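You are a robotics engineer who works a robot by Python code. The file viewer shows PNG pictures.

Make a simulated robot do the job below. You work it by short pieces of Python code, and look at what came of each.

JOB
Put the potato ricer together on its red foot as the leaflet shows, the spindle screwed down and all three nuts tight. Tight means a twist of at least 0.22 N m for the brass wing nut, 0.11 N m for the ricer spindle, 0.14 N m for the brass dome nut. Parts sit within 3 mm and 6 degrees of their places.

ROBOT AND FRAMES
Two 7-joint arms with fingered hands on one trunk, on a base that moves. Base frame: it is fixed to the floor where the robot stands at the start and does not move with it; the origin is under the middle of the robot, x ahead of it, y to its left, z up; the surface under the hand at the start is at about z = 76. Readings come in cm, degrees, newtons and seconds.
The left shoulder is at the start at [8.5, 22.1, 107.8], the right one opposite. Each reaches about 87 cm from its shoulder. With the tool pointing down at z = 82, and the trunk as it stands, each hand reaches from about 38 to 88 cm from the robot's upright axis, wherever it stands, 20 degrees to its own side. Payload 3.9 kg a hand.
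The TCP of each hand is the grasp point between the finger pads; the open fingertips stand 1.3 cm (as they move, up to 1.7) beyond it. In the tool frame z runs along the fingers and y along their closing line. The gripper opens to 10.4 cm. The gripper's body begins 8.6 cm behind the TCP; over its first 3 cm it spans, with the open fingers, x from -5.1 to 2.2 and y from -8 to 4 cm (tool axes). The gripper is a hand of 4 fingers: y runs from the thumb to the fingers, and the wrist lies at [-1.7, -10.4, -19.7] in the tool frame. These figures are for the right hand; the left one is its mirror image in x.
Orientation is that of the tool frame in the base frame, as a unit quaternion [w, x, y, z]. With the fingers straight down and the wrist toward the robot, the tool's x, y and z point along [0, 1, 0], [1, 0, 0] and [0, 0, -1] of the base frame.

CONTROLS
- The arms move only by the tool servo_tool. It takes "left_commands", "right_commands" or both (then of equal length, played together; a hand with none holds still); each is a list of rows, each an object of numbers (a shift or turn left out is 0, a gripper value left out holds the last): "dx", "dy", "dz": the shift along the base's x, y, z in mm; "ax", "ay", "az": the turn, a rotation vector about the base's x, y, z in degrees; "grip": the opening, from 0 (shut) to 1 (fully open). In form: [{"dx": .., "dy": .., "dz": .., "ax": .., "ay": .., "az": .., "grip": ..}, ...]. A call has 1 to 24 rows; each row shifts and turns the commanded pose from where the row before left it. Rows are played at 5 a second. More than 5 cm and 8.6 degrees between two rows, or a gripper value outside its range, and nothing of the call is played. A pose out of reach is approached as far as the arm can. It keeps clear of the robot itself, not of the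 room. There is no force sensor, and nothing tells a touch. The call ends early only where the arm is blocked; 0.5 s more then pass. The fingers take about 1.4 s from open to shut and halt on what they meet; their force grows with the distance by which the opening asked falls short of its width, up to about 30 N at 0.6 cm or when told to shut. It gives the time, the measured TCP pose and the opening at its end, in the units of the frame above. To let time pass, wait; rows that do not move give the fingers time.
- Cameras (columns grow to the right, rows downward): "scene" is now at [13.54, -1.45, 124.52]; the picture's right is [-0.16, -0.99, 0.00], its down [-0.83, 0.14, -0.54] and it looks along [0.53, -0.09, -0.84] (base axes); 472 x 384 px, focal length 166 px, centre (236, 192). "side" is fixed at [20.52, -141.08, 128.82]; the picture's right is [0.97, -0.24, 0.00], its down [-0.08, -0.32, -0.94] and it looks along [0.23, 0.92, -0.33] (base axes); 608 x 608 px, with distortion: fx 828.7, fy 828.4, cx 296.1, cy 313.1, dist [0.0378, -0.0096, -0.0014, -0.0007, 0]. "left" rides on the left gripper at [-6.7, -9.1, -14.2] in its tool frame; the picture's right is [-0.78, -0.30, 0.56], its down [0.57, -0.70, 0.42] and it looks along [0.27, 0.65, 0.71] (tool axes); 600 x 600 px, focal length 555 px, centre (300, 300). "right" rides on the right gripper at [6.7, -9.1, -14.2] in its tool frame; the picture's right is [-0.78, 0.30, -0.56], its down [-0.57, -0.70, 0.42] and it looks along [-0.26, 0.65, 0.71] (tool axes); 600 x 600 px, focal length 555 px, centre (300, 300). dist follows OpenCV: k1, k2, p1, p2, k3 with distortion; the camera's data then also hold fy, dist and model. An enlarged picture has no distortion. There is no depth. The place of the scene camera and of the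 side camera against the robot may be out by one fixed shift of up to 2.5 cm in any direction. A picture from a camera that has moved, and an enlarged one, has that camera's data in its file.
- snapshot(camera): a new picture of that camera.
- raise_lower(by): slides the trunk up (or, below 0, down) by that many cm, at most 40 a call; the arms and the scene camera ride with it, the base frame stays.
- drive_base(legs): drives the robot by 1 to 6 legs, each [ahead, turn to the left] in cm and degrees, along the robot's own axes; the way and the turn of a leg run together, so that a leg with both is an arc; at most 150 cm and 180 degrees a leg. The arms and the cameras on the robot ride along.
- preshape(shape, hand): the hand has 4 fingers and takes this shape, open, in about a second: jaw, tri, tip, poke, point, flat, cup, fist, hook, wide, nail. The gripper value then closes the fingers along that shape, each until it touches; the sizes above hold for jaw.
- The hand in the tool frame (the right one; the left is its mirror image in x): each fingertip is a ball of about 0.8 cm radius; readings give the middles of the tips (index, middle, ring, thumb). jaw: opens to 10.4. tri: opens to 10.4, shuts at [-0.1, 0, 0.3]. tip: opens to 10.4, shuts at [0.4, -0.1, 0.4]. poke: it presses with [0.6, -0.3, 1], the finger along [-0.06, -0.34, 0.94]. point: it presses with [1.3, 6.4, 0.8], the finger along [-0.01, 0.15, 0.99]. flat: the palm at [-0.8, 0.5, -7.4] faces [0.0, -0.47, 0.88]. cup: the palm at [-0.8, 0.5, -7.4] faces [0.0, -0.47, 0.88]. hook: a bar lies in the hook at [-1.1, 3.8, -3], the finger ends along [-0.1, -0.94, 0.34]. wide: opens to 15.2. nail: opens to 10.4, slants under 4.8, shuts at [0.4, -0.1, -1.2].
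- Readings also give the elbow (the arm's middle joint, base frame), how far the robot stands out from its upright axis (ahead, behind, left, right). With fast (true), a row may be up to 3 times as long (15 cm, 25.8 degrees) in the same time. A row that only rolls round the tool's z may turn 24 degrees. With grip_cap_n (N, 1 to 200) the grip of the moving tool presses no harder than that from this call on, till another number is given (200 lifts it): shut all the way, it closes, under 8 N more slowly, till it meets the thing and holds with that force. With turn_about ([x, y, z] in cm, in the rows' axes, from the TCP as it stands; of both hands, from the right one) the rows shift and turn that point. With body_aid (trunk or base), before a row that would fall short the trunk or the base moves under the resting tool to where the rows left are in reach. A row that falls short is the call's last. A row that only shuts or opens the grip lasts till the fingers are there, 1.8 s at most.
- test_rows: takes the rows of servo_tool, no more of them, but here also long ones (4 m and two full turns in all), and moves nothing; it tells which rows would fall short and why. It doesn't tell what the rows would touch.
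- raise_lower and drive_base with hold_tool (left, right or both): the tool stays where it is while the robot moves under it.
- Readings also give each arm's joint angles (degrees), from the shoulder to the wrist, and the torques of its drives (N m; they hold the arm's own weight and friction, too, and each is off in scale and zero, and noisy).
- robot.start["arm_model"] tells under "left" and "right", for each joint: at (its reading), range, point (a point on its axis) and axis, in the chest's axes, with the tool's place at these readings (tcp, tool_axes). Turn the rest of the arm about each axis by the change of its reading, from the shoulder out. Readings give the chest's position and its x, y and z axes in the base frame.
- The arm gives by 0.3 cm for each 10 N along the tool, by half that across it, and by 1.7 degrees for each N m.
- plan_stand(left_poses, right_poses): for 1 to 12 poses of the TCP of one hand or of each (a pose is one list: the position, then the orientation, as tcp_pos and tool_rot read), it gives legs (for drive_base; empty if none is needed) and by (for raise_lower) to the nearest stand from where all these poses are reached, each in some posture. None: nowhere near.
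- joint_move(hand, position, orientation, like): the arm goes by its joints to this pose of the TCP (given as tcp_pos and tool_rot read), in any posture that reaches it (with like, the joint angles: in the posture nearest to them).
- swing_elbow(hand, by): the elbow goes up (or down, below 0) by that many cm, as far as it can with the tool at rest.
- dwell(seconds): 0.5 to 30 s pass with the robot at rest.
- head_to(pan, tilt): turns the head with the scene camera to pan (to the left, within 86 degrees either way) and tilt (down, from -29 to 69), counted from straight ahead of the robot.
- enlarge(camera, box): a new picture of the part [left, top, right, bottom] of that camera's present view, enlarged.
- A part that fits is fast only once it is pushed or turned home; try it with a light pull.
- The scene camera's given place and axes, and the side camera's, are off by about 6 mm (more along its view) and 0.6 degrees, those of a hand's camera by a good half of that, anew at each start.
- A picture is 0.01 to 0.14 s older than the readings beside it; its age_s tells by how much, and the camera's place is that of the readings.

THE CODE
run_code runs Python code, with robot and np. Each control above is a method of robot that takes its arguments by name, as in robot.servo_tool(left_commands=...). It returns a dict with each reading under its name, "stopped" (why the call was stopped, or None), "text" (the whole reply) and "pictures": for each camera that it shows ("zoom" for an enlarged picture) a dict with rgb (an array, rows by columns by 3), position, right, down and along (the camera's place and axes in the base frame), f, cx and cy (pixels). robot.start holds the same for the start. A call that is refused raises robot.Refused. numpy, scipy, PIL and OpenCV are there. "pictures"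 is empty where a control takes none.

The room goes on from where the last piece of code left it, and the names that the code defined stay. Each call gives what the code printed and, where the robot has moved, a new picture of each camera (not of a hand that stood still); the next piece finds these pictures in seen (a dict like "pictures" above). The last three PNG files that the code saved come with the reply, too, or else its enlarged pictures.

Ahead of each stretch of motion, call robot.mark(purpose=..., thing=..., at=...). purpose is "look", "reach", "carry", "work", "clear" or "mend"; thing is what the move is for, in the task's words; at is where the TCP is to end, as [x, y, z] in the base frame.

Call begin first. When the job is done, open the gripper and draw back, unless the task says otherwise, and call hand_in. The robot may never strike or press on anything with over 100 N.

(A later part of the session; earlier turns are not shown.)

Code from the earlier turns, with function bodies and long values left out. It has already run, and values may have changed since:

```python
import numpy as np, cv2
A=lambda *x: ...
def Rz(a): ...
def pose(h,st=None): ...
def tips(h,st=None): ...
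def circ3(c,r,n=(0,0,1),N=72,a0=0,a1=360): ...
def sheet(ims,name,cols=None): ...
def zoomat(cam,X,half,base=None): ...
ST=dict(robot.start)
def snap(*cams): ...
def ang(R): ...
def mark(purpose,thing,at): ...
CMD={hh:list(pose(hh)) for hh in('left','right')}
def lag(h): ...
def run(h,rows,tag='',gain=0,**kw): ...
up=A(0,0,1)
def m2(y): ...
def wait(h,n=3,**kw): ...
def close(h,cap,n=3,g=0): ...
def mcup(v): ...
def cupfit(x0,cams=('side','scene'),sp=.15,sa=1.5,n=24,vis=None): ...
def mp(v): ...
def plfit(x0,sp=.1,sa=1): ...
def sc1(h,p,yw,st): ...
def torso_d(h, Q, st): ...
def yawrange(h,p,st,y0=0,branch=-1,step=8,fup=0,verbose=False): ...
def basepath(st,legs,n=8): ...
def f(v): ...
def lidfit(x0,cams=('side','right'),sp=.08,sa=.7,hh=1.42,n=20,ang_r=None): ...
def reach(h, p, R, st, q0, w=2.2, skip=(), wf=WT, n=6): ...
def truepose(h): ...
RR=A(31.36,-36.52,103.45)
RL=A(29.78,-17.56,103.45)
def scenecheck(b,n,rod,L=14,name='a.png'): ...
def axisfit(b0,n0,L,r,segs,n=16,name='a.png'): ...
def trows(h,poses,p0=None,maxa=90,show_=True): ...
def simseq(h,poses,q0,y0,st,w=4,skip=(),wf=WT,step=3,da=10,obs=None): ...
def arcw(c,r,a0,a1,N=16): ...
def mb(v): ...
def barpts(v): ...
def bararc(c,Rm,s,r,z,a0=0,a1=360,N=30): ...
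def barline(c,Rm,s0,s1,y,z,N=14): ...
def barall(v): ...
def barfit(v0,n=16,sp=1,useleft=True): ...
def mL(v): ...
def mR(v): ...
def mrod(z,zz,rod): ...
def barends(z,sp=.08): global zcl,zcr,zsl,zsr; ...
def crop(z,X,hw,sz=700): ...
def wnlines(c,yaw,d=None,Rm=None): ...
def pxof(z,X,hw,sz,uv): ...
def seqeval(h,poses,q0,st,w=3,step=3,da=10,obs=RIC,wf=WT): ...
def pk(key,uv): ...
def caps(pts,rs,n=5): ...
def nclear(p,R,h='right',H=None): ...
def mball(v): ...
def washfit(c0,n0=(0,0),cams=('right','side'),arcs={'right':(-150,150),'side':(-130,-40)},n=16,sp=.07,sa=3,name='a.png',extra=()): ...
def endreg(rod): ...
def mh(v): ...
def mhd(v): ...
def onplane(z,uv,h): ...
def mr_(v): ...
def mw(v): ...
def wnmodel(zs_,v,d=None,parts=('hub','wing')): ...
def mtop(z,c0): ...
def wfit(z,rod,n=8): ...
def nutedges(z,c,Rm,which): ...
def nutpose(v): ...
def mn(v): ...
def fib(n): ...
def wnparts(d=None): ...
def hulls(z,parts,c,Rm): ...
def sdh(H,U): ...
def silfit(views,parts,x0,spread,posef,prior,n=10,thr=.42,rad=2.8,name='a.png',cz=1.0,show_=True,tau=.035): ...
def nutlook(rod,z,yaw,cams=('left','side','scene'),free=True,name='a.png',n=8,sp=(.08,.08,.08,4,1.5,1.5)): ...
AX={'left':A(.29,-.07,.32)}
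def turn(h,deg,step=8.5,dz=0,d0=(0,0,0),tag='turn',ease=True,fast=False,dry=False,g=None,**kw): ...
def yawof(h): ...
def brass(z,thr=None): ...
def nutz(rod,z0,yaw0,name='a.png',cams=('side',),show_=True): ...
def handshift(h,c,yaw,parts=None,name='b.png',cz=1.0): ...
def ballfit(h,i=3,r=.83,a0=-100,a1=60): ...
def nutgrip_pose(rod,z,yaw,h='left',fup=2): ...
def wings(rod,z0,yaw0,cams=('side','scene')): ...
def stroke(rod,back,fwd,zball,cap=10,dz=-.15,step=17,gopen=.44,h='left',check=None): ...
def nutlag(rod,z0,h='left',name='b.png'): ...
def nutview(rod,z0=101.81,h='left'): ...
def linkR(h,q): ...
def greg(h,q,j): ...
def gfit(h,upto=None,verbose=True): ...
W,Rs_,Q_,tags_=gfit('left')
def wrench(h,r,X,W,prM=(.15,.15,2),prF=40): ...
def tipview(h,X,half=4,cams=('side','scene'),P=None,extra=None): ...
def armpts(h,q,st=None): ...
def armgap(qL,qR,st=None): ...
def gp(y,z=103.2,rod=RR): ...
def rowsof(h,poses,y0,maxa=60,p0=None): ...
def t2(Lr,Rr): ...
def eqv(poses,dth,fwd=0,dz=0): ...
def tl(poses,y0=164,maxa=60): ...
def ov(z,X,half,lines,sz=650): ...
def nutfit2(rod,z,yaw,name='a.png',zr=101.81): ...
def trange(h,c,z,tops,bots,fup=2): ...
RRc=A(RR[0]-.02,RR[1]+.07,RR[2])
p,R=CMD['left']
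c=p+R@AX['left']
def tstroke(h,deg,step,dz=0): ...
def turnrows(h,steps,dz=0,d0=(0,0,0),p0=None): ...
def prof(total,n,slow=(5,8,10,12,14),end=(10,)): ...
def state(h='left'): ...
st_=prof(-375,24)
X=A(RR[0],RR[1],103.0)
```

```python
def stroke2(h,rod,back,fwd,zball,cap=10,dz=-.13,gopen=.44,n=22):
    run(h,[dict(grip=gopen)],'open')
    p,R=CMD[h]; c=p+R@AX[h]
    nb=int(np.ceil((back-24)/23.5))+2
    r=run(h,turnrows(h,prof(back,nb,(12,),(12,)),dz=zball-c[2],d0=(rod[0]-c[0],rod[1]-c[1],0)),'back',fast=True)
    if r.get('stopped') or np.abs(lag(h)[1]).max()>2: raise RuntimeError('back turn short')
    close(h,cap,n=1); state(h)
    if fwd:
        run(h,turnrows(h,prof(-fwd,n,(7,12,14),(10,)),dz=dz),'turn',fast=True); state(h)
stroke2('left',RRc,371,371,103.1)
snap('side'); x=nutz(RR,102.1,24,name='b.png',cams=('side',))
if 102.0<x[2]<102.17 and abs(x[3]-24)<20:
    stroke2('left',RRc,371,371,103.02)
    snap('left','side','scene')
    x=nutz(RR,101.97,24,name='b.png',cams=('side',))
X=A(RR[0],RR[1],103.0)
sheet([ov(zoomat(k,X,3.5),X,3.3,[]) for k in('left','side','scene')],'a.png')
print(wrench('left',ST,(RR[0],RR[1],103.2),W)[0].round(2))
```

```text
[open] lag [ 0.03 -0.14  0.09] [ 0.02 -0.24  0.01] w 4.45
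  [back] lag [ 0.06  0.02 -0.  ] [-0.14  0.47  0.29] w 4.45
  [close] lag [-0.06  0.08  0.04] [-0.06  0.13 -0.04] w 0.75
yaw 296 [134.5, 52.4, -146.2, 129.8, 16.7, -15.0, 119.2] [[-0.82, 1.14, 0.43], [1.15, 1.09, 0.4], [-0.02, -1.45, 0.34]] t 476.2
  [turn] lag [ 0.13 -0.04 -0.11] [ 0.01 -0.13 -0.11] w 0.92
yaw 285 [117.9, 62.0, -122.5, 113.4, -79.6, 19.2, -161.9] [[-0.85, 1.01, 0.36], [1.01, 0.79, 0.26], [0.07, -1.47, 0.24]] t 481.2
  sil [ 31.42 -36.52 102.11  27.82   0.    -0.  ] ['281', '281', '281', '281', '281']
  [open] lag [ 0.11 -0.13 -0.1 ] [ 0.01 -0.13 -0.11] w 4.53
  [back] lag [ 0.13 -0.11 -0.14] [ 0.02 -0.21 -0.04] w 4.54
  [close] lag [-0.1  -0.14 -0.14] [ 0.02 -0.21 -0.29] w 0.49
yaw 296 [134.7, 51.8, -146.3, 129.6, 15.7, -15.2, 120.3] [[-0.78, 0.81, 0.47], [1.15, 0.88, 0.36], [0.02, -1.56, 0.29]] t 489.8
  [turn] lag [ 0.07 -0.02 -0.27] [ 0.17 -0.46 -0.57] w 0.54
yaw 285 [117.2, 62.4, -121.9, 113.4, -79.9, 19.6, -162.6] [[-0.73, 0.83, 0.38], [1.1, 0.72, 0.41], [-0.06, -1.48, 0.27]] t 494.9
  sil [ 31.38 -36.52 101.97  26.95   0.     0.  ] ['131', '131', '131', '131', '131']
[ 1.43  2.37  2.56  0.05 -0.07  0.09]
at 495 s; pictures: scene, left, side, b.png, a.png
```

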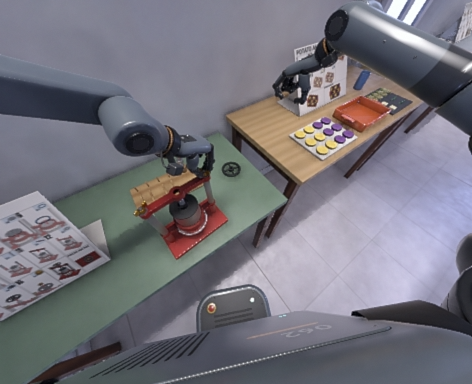

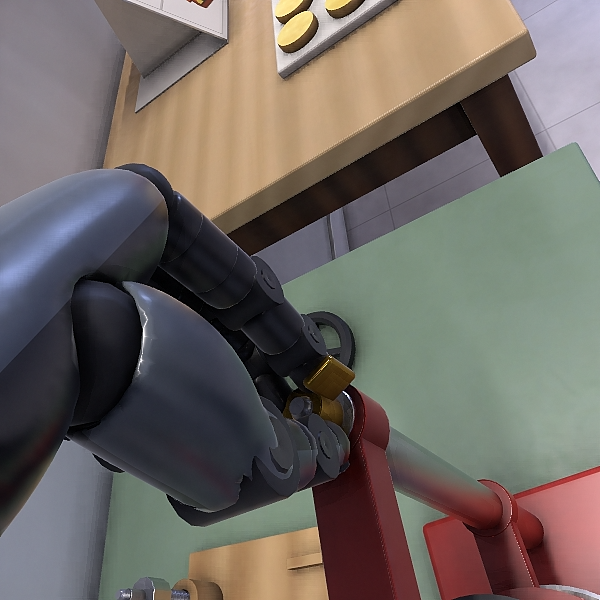

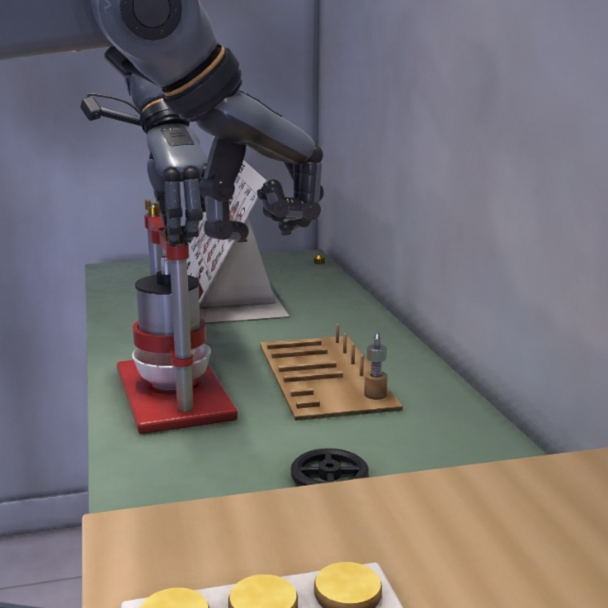

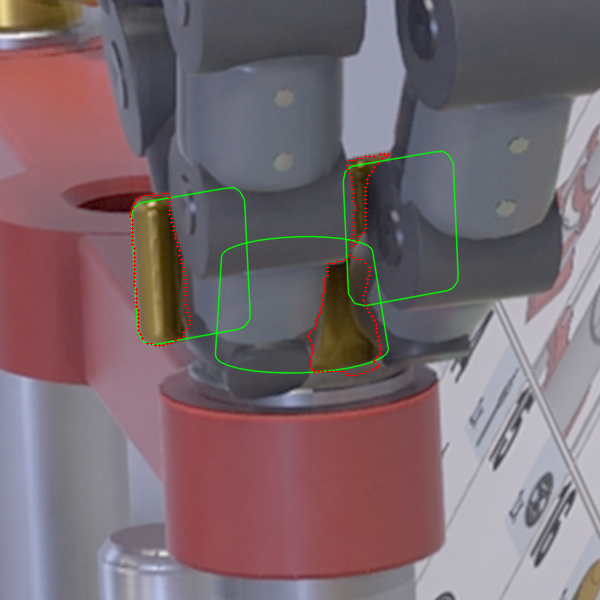

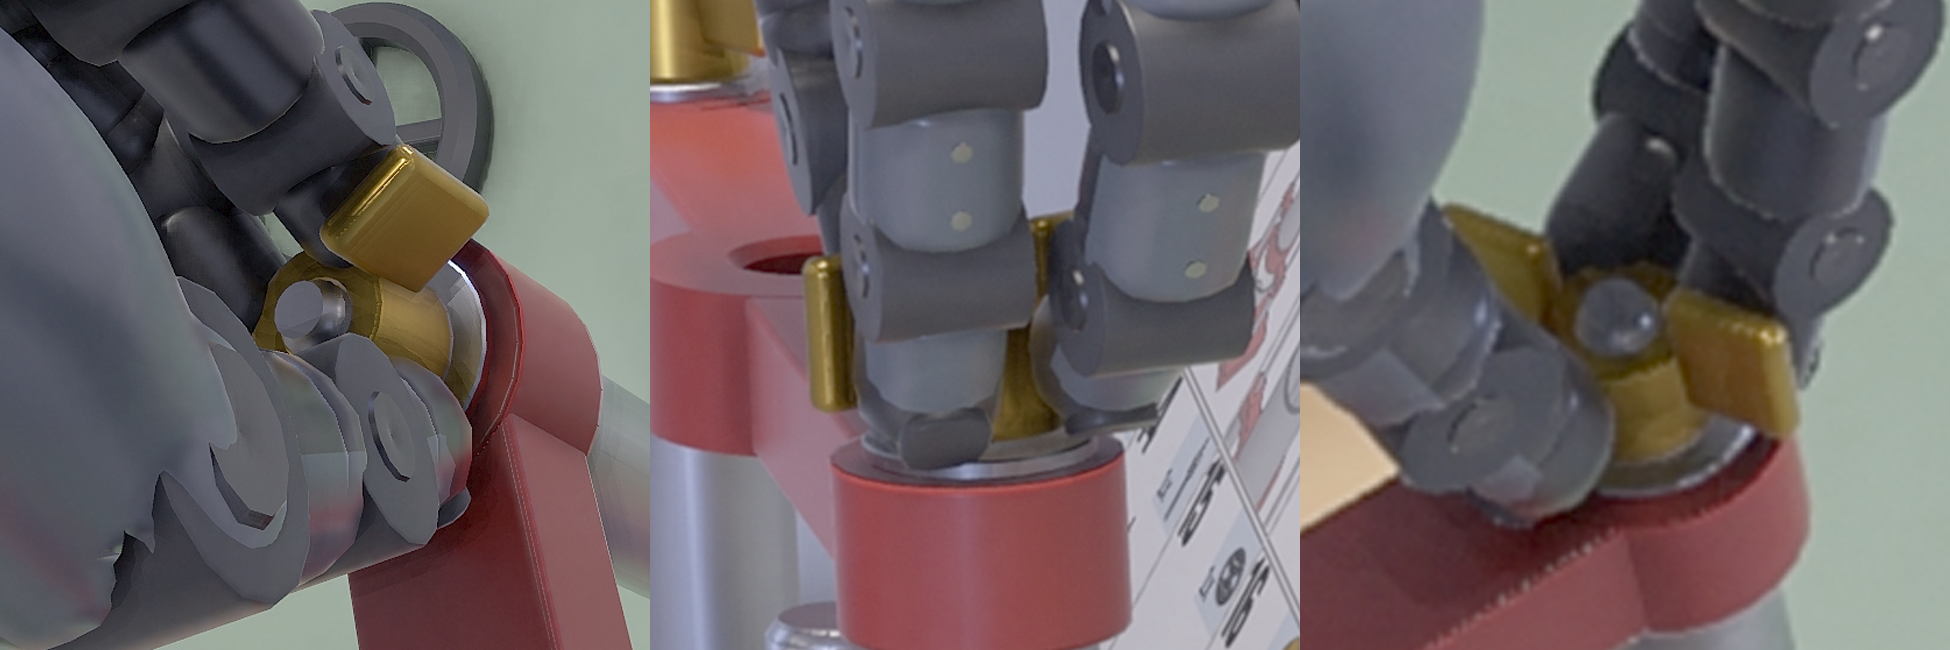

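```python
x1=nutz(RL,101.85,-59,name='a.png',cams=('side',))
print((x[2]-x1[2])/.128*360)
zz=zoomat('side',A(RL[0],RL[1],102),2.5); z2=zoomat('side',A(RR[0],RR[1],102),2.5)
def rings(rod): return [circ3(A(rod[0],rod[1],101.81),1.2,up) if False else np.array([[rod[0]+r*np.cos(a),rod[1]+r*np.sin(a),z] for a in np.linspace(np.pi,2*np.pi,30)]) for r,z in((1.2,101.81),(1.5,101.65),(1.5,99.85))]
sheet([ov(zz,A(RL[0],RL[1],102),2.4,rings(RL),900),ov(z2,A(RR[0],RR[1],102),2.4,rings(RR),900)],'b.png')
```

```text
sil [ 29.78 -17.56 101.81 -59.24   0.     0.  ] ['112', '112', '112', '112', '112']
456.2396882964004
at 495 s; pictures: a.png, b.png
```

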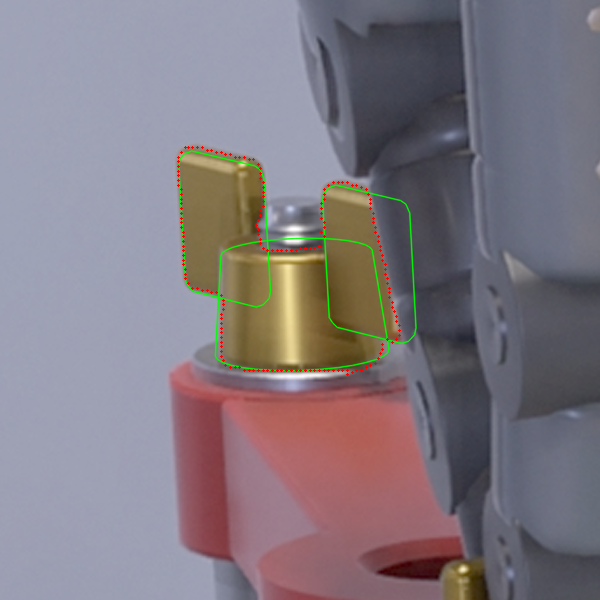

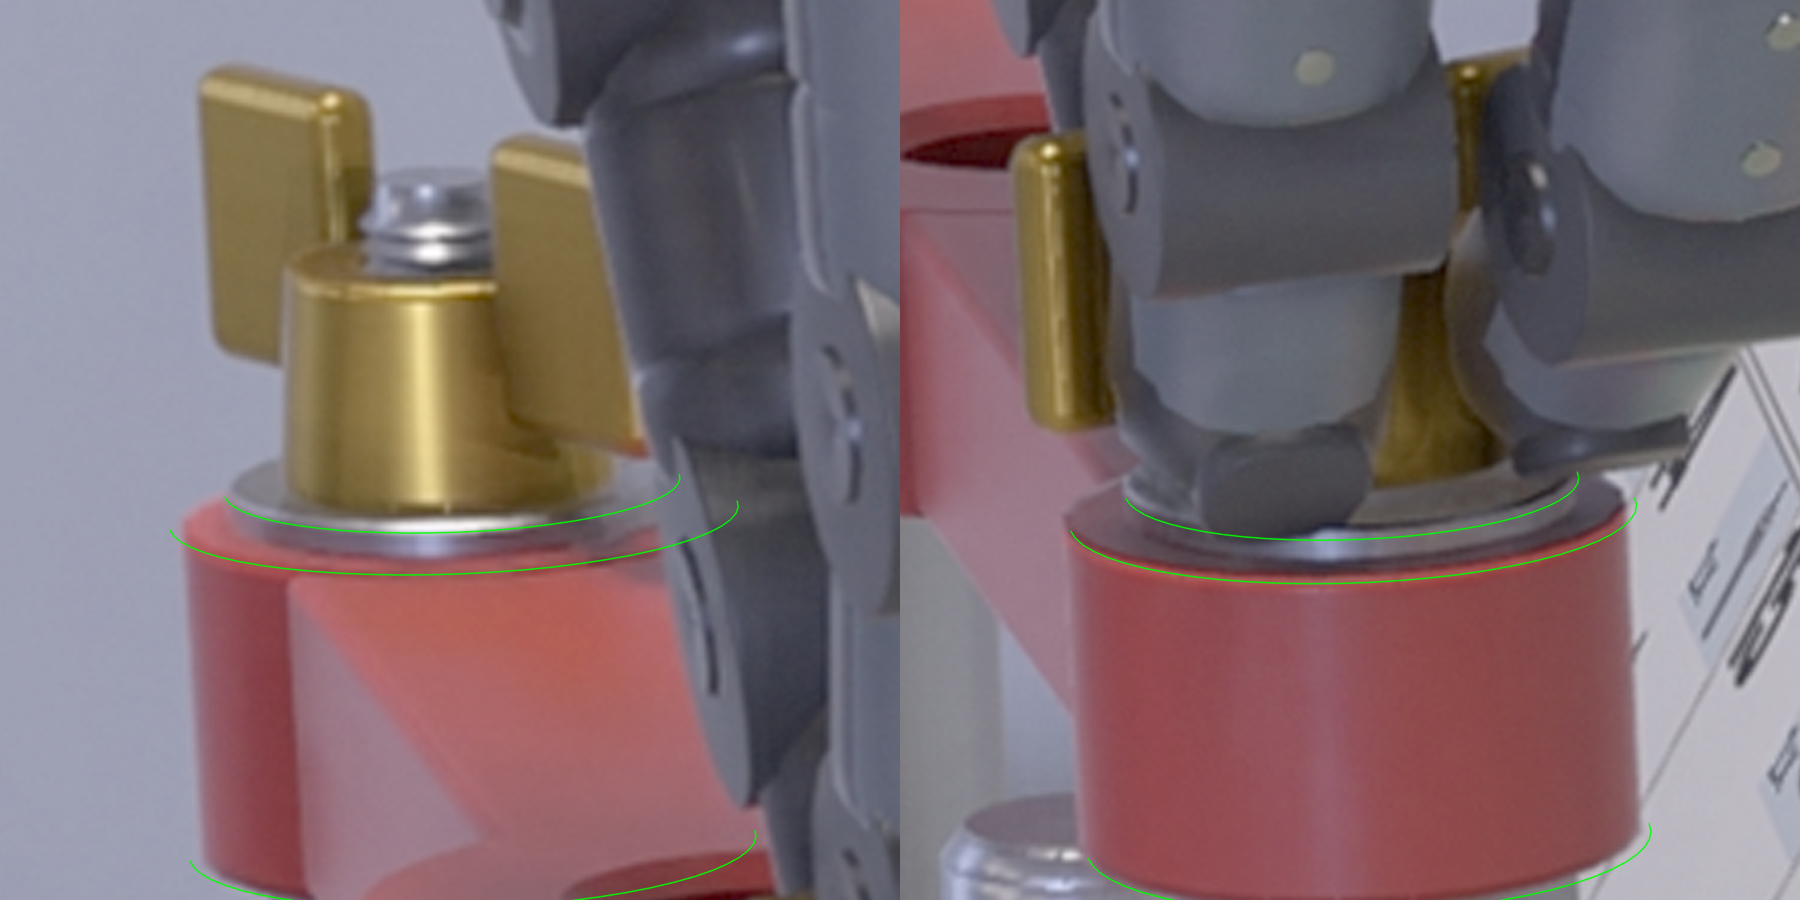

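```python
stroke2('left',RRc,371,265,102.98,cap=20,dz=-.05,n=17)
x=nutview(RR,101.87)
print(wrench('left',ST,(RR[0],RR[1],102.9),W)[0].round(2))
```

```text
[open] lag [ 0.03 -0.01 -0.21] [ 0.11 -0.01 -0.24] w 4.62
  [back] lag [ 0.04  0.03 -0.25] [-0.08  0.24  0.07] w 4.62
  [close] lag [-0.16 -0.1  -0.22] [ 0.06  0.15 -0.29] w 0.31
yaw 296 [134.5, 52.3, -146.1, 129.9, 17.0, -15.2, 119.0] [[-0.76, 0.77, 0.49], [1.11, 0.99, 0.4], [-0.08, -1.26, 0.28]] t 503.1
  [turn] lag [ 0.1  -0.11 -0.18] [-0.38  0.17 -0.14] w 0.37
yaw 31 [127.3, 27.3, -119.3, 95.9, -78.2, 77.8, -43.9] [[-0.64, 0.54, 0.3], [1.11, 0.99, 0.4], [-0.03, -1.3, 0.3]] t 506.9
  sil [ 31.39 -36.47 101.87 -61.12  -0.     0.  ] ['81', '81', '81', '81', '81']
hand yaw 31.1 wings 298.9 lag -2.2 [[-0.64, 0.54, 0.3], [1.11, 0.99, 0.4], [-0.03, -1.3, 0.3]] [14.2, 7.09, 2.56, -3.94, 0.14, 1.2, 0.03]
[-0.76 -3.84  1.97 -0.02 -0.08 -0.01]
at 507 s; pictures: scene, left, side, b.png, a.png
```

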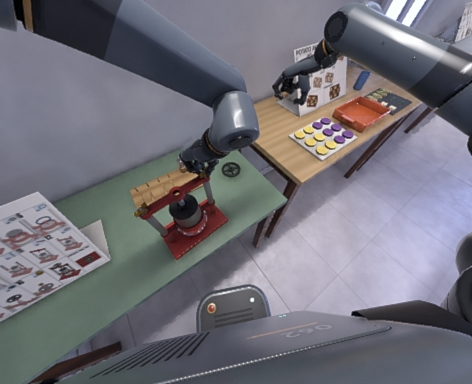

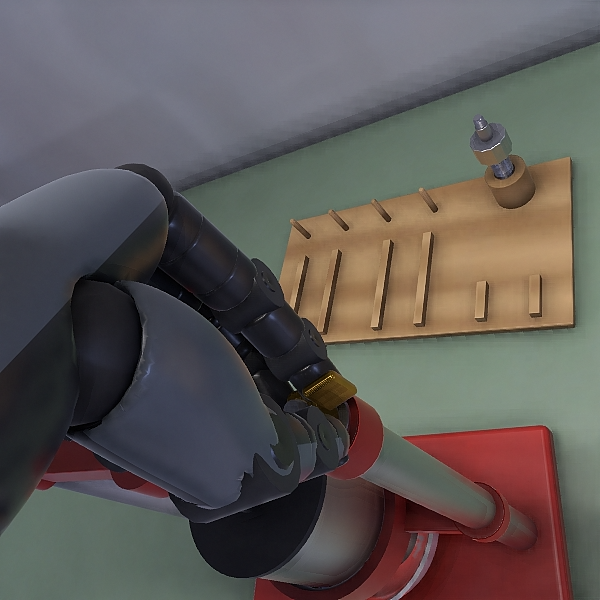

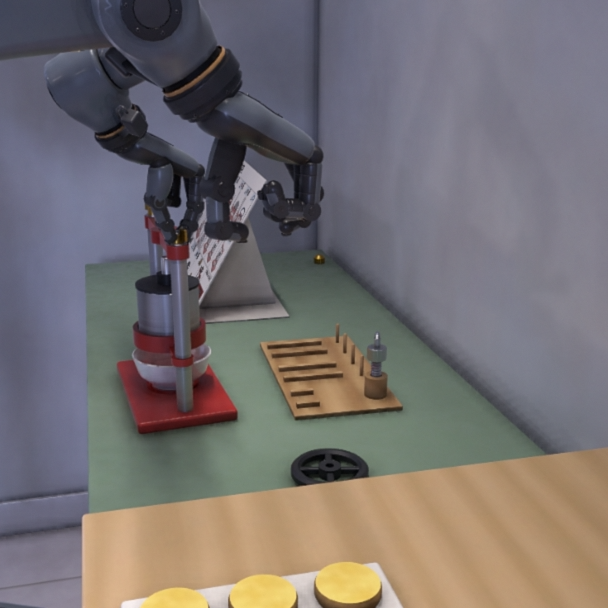

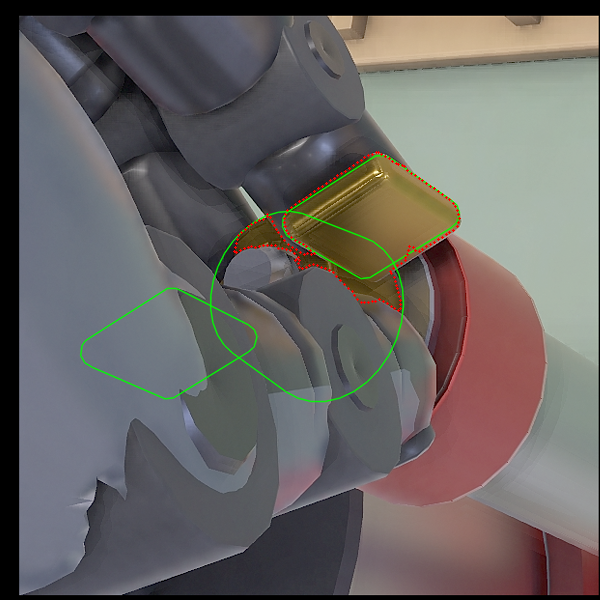

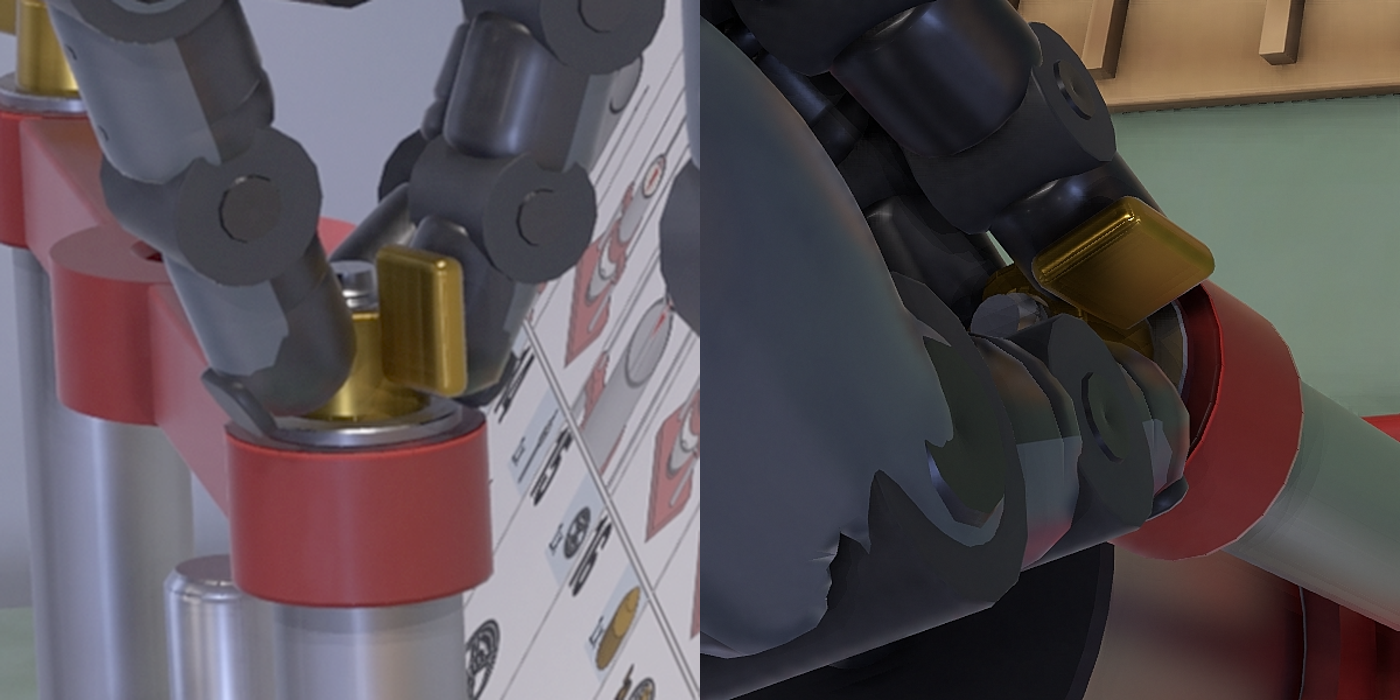

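```python
turn('left',-100,step=8.5,dz=0.03)
x=nutview(RR,101.83)
print(wrench('left',ST,(RR[0],RR[1],102.9),W)[0].round(2))
```

```text
[turn] lag [-0.09 -0.01 -0.33] [ 0.2   0.1  -0.19] w 0.3
  sil [  31.33  -36.59  101.83 -160.85    0.      0.  ] ['71', '71', '71', '71', '71']
hand yaw 291.1 wings 199.2 lag -1.9 [[-0.71, 0.57, 0.45], [1.11, 0.99, 0.4], [0.06, -1.22, 0.26]] [13.77, 4.28, 5.06, -5.97, 0.19, -0.61, 0.01]
[-4.59  0.24 -0.37  0.04 -0.07  0.08]
at 510 s; pictures: scene, left, side, b.png, a.png
```

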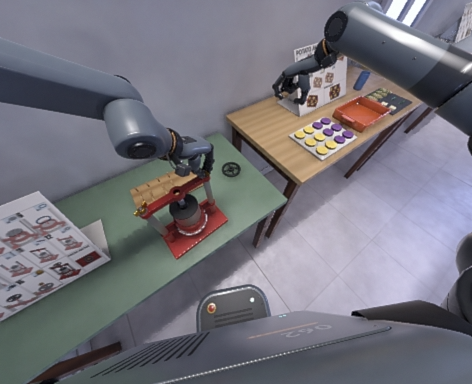

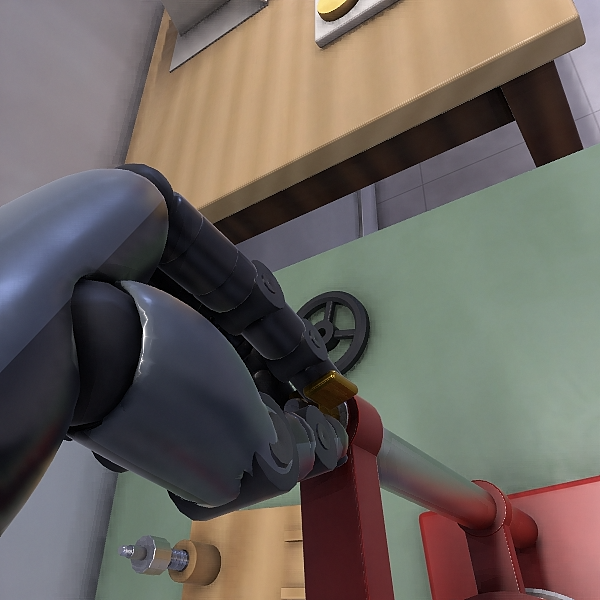

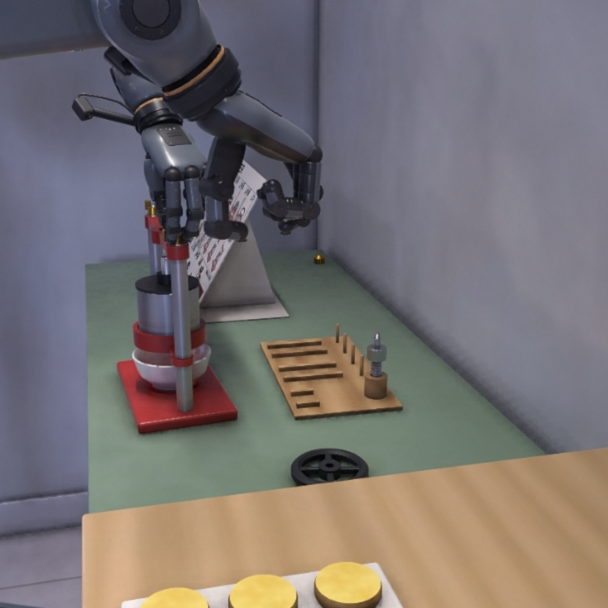

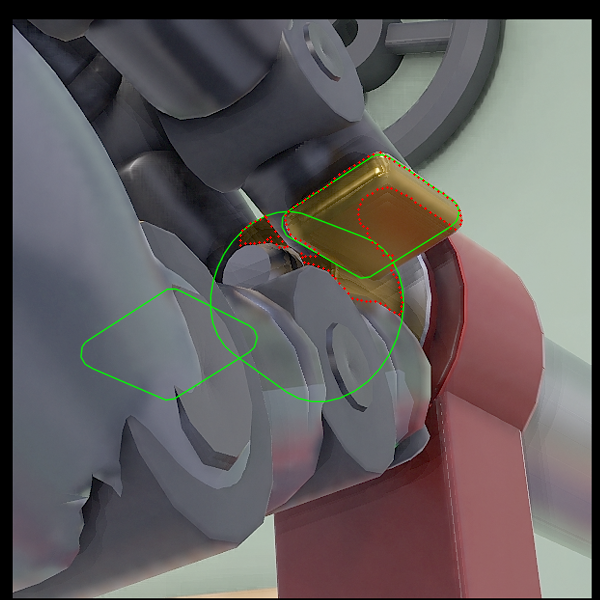

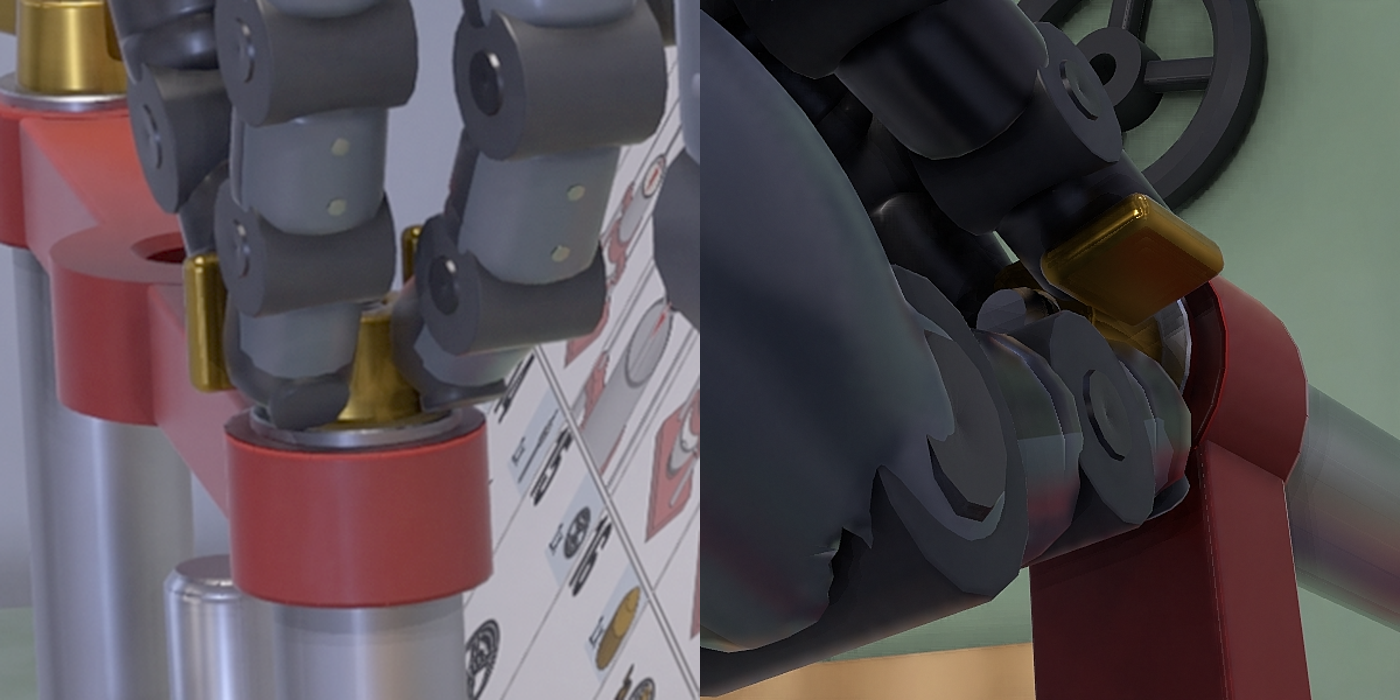

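```python
stroke2('left',RRc,178,0,103.05,cap=25)
turn('left',-68,step=8.5,dz=0.0)
x=nutview(RR,101.81)
print(wrench('left',ST,(RR[0],RR[1],102.9),W)[0].round(2))
```

```text
[open] lag [ 0.06 -0.13 -0.13] [-0.01 -0.05 -0.19] w 4.5
  [back] lag [-0.02 -0.07 -0.21] [ 0.27 -0.11 -0.28] w 4.58
  [close] lag [ 0.18 -0.01 -0.2 ] [ 0.27 -0.11 -0.17] w 0.48
yaw 109 [110.4, 22.6, -116.9, 65.6, -47.5, 103.1, 2.6] [[-0.68, 0.76, 0.27], [1.05, 0.81, 0.48], [0.04, -1.27, 0.26]] t 515.9
  [turn] lag [-0.   -0.01 -0.19] [0.36 0.04 0.28] w 0.21
  sil [ 31.48 -36.41 101.81 -37.43  -0.     0.  ] ['85', '85', '85', '85', '85']
hand yaw 41.1 wings 322.6 lag 11.5 [[-0.65, 0.72, 0.41], [1.05, 0.81, 0.48], [-0.32, -1.28, 0.39]] [14.52, 6.98, 3.47, -4.06, -0.29, 0.72, 0.07]
[-2.13 -1.95  3.72  0.01 -0.01  0.12]
at 518 s; pictures: scene, left, side, b.png, a.png
```

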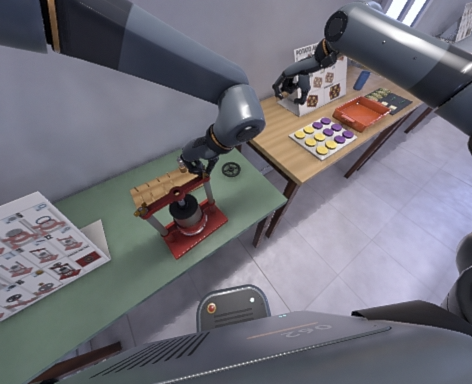

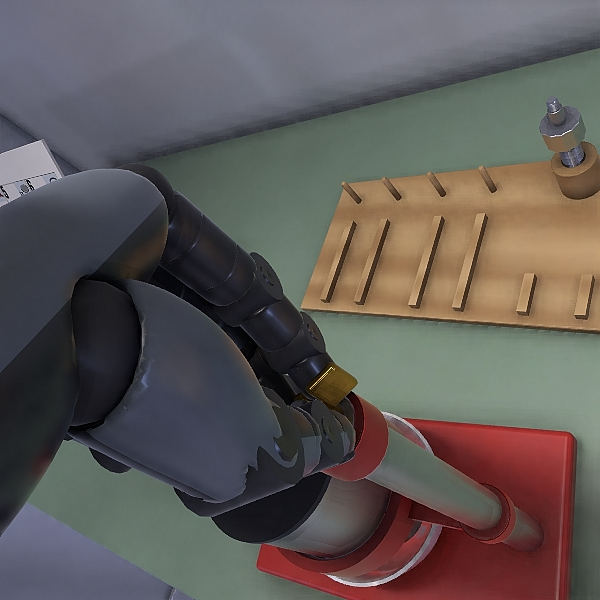

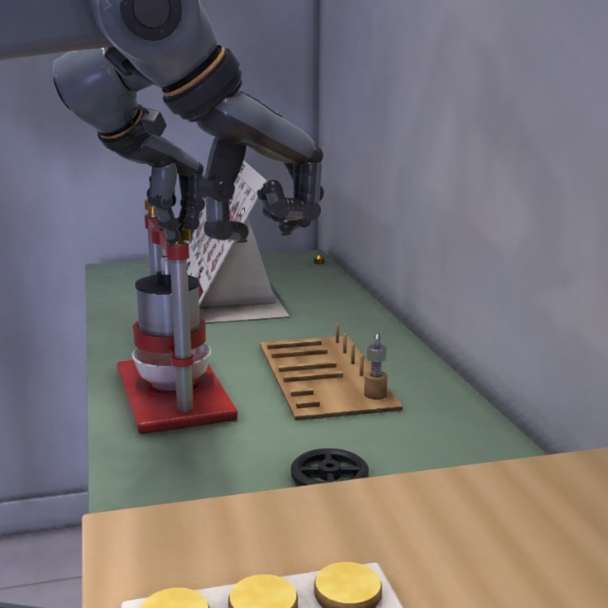

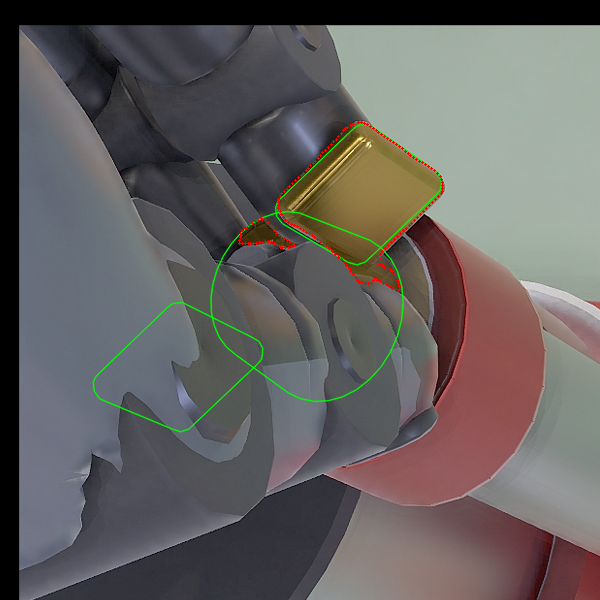

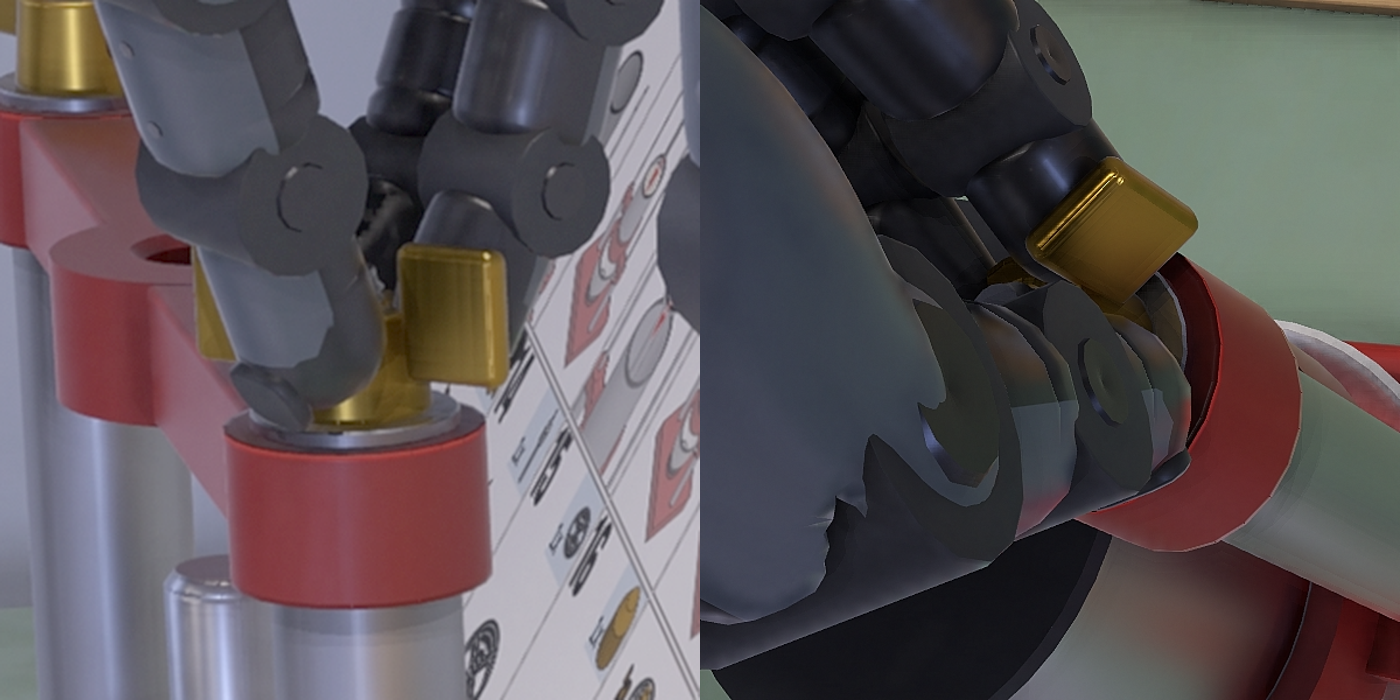

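```python
turn('left',-35,step=6,dz=0.0)
x=nutview(RR,101.81)
print(wrench('left',ST,(RR[0],RR[1],102.9),W)[0].round(2))
```

```text
[turn] lag [ 0.08  0.26 -0.08] [ 0.02 -0.02  0.27] w 0.21
  sil [ 31.52 -36.6  101.81 -53.11  -0.     0.  ] ['132', '132', '132', '132', '132']
hand yaw 6.1 wings 306.9 lag 30.8 [[-0.75, 1.02, 0.38], [1.2, 0.4, 0.34], [0.42, -1.23, 0.23]] [14.56, 5.9, 4.99, -5.78, -1.07, -0.51, 0.13]
[-4.43  4.29  4.69  0.02 -0.1   0.28]
at 520 s; pictures: scene, left, side, b.png, a.png
```

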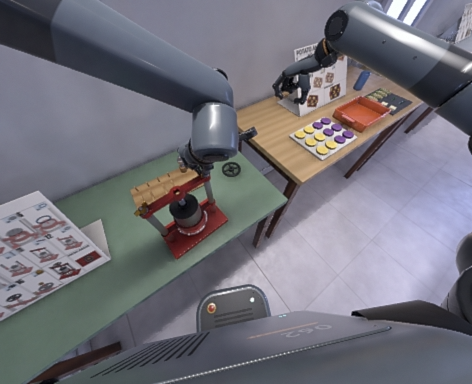

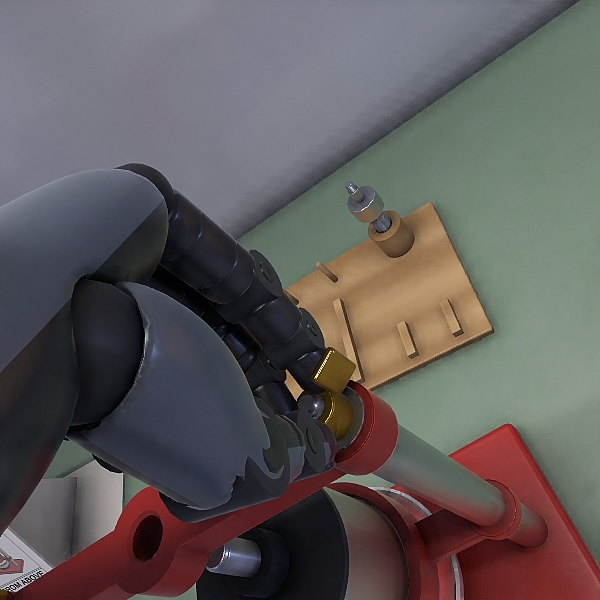

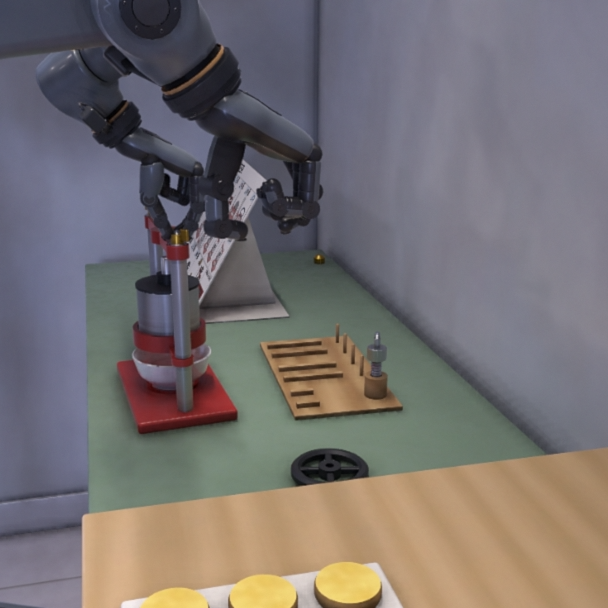

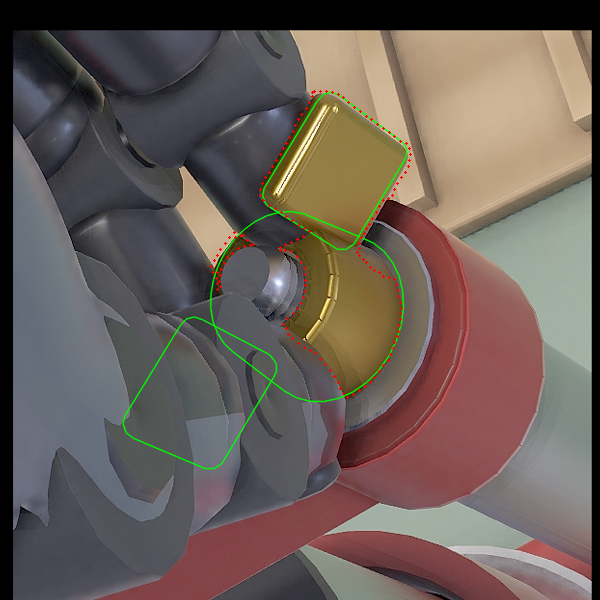

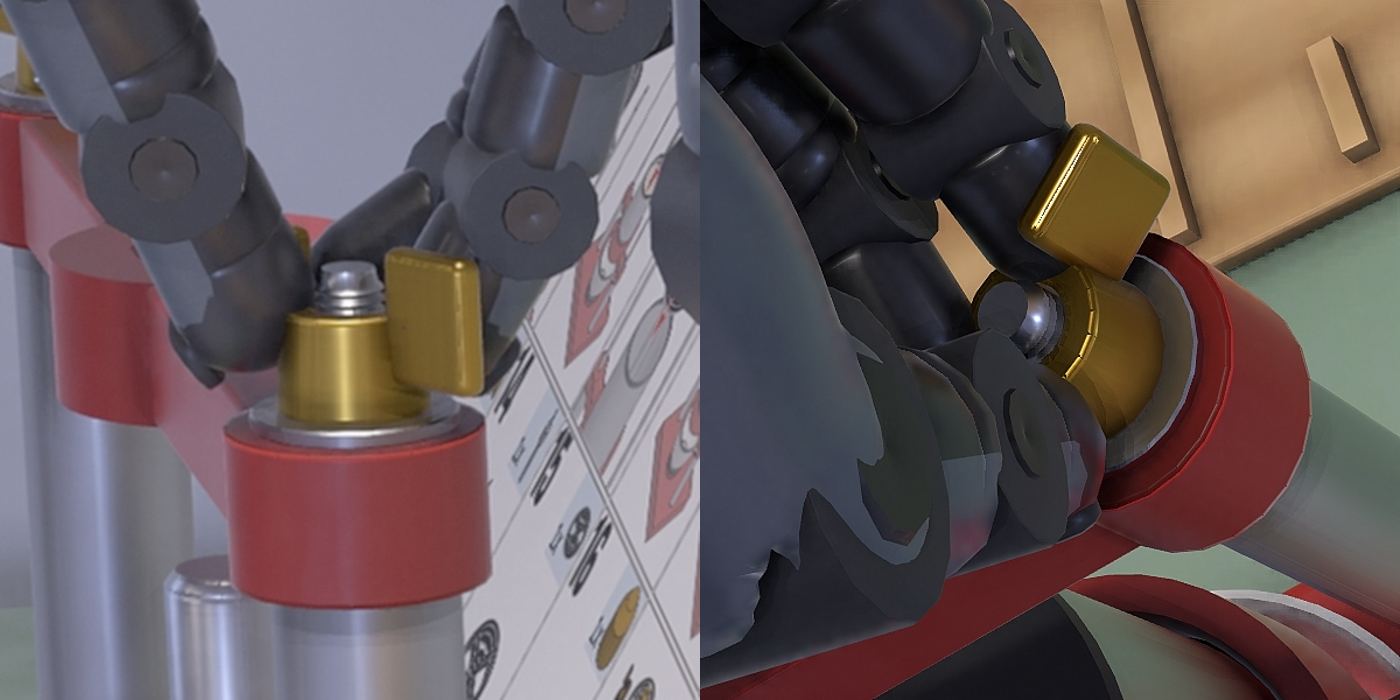

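```python
turn('left',-22,step=5.5,dz=0.0)
x=nutview(RR,101.81)
print(wrench('left',ST,(RR[0],RR[1],102.9),W)[0].round(2))
```

```text
[turn] lag [ 0.    0.59 -0.12] [-0.01 -0.06  0.58] w 0.12
  sil [ 31.63 -36.47 101.81 -66.66  -0.     0.  ] ['112', '112', '112', '112', '112']
hand yaw 344.1 wings 293.3 lag 39.3 [[-0.8, 1.2, 0.46], [1.08, -0.2, 0.09], [-0.0, -1.14, 0.23]] [13.9, 2.97, 6.42, -5.49, -1.12, -1.52, 0.13]
[-3.21  9.15  7.71  0.02 -0.03  0.42]
at 521 s; pictures: scene, left, side, b.png, a.png
```

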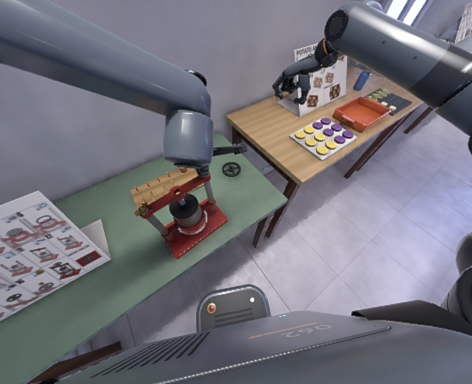

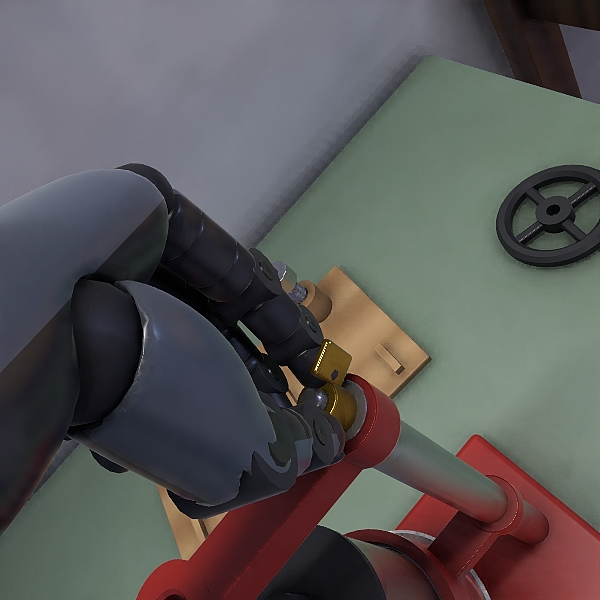

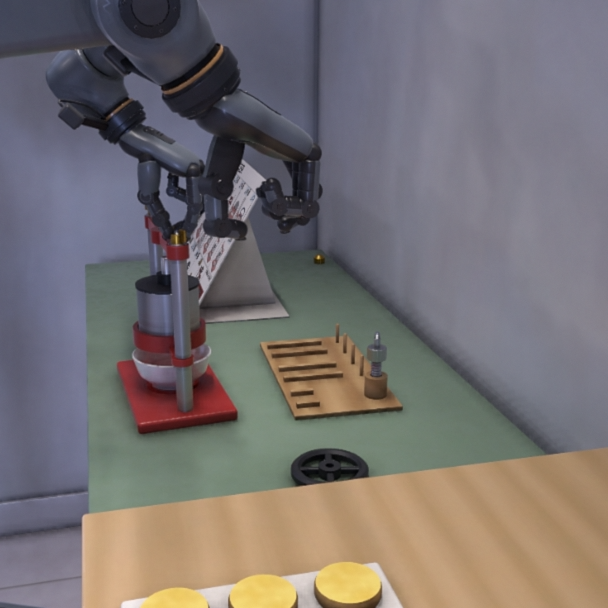

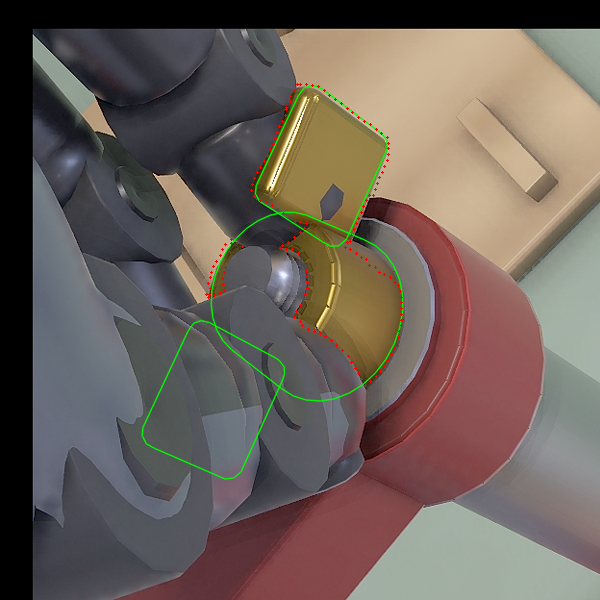

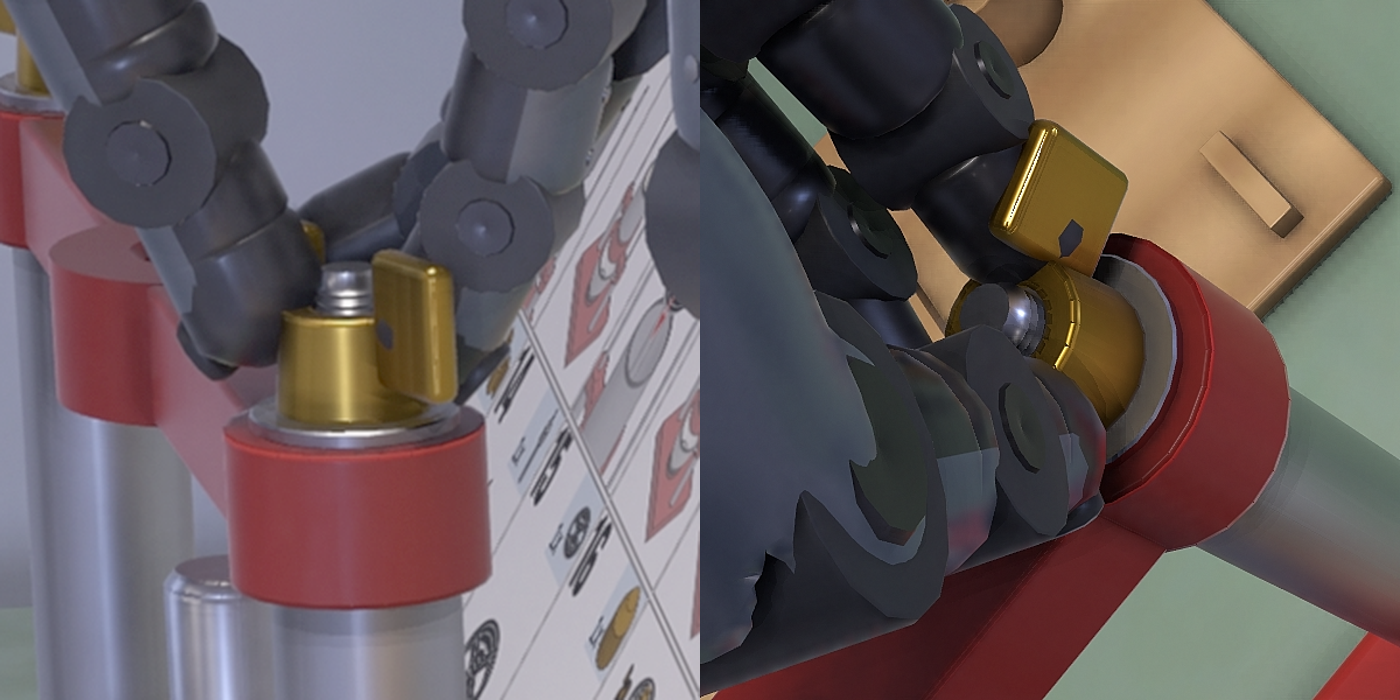

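```python
turn('left',-8,step=4,dz=0.0)
x=nutview(RR,101.81)
print(wrench('left',ST,(RR[0],RR[1],102.9),W)[0].round(2))
z=zoomat('side',A(59.54,-36.25,82),6); z2=zoomat('scene',A(59.54,-36.25,82),6)
def spl(c,zb): 
    L=[]
    for r,z_ in((1.44,5.75),(1.44,7.5),(.49,8.95),(.39,9.75),(.77,4)): L.append(np.array([[c[0]+r*np.cos(a),c[1]+r*np.sin(a),zb+z_] for a in np.linspace(0,2*np.pi,37)]))
    return L
sheet([ov(k,A(59.54,-36.25,82.5),5,spl((59.54,-36.25),76.85),900) for k in(z,z2)],'c.png')
```

```text
[turn] lag [ 0.08  0.56 -0.11] [ 0.25 -0.14  0.12] w 0.11
  sil [ 31.37 -36.47 101.81 -80.87  -0.     0.  ] ['131', '131', '131', '131', '131']
hand yaw 336.1 wings 279.1 lag 33.1 [[-0.82, 0.98, 0.4], [1.07, 0.04, 0.08], [0.09, -1.15, 0.17]] [14.65, 4.06, 6.19, -5.91, -1.02, -1.33, 0.27]
[-3.38  8.23  5.01  0.09 -0.11  0.31]
at 522 s; pictures: scene, left, side, b.png, a.png, c.png
```

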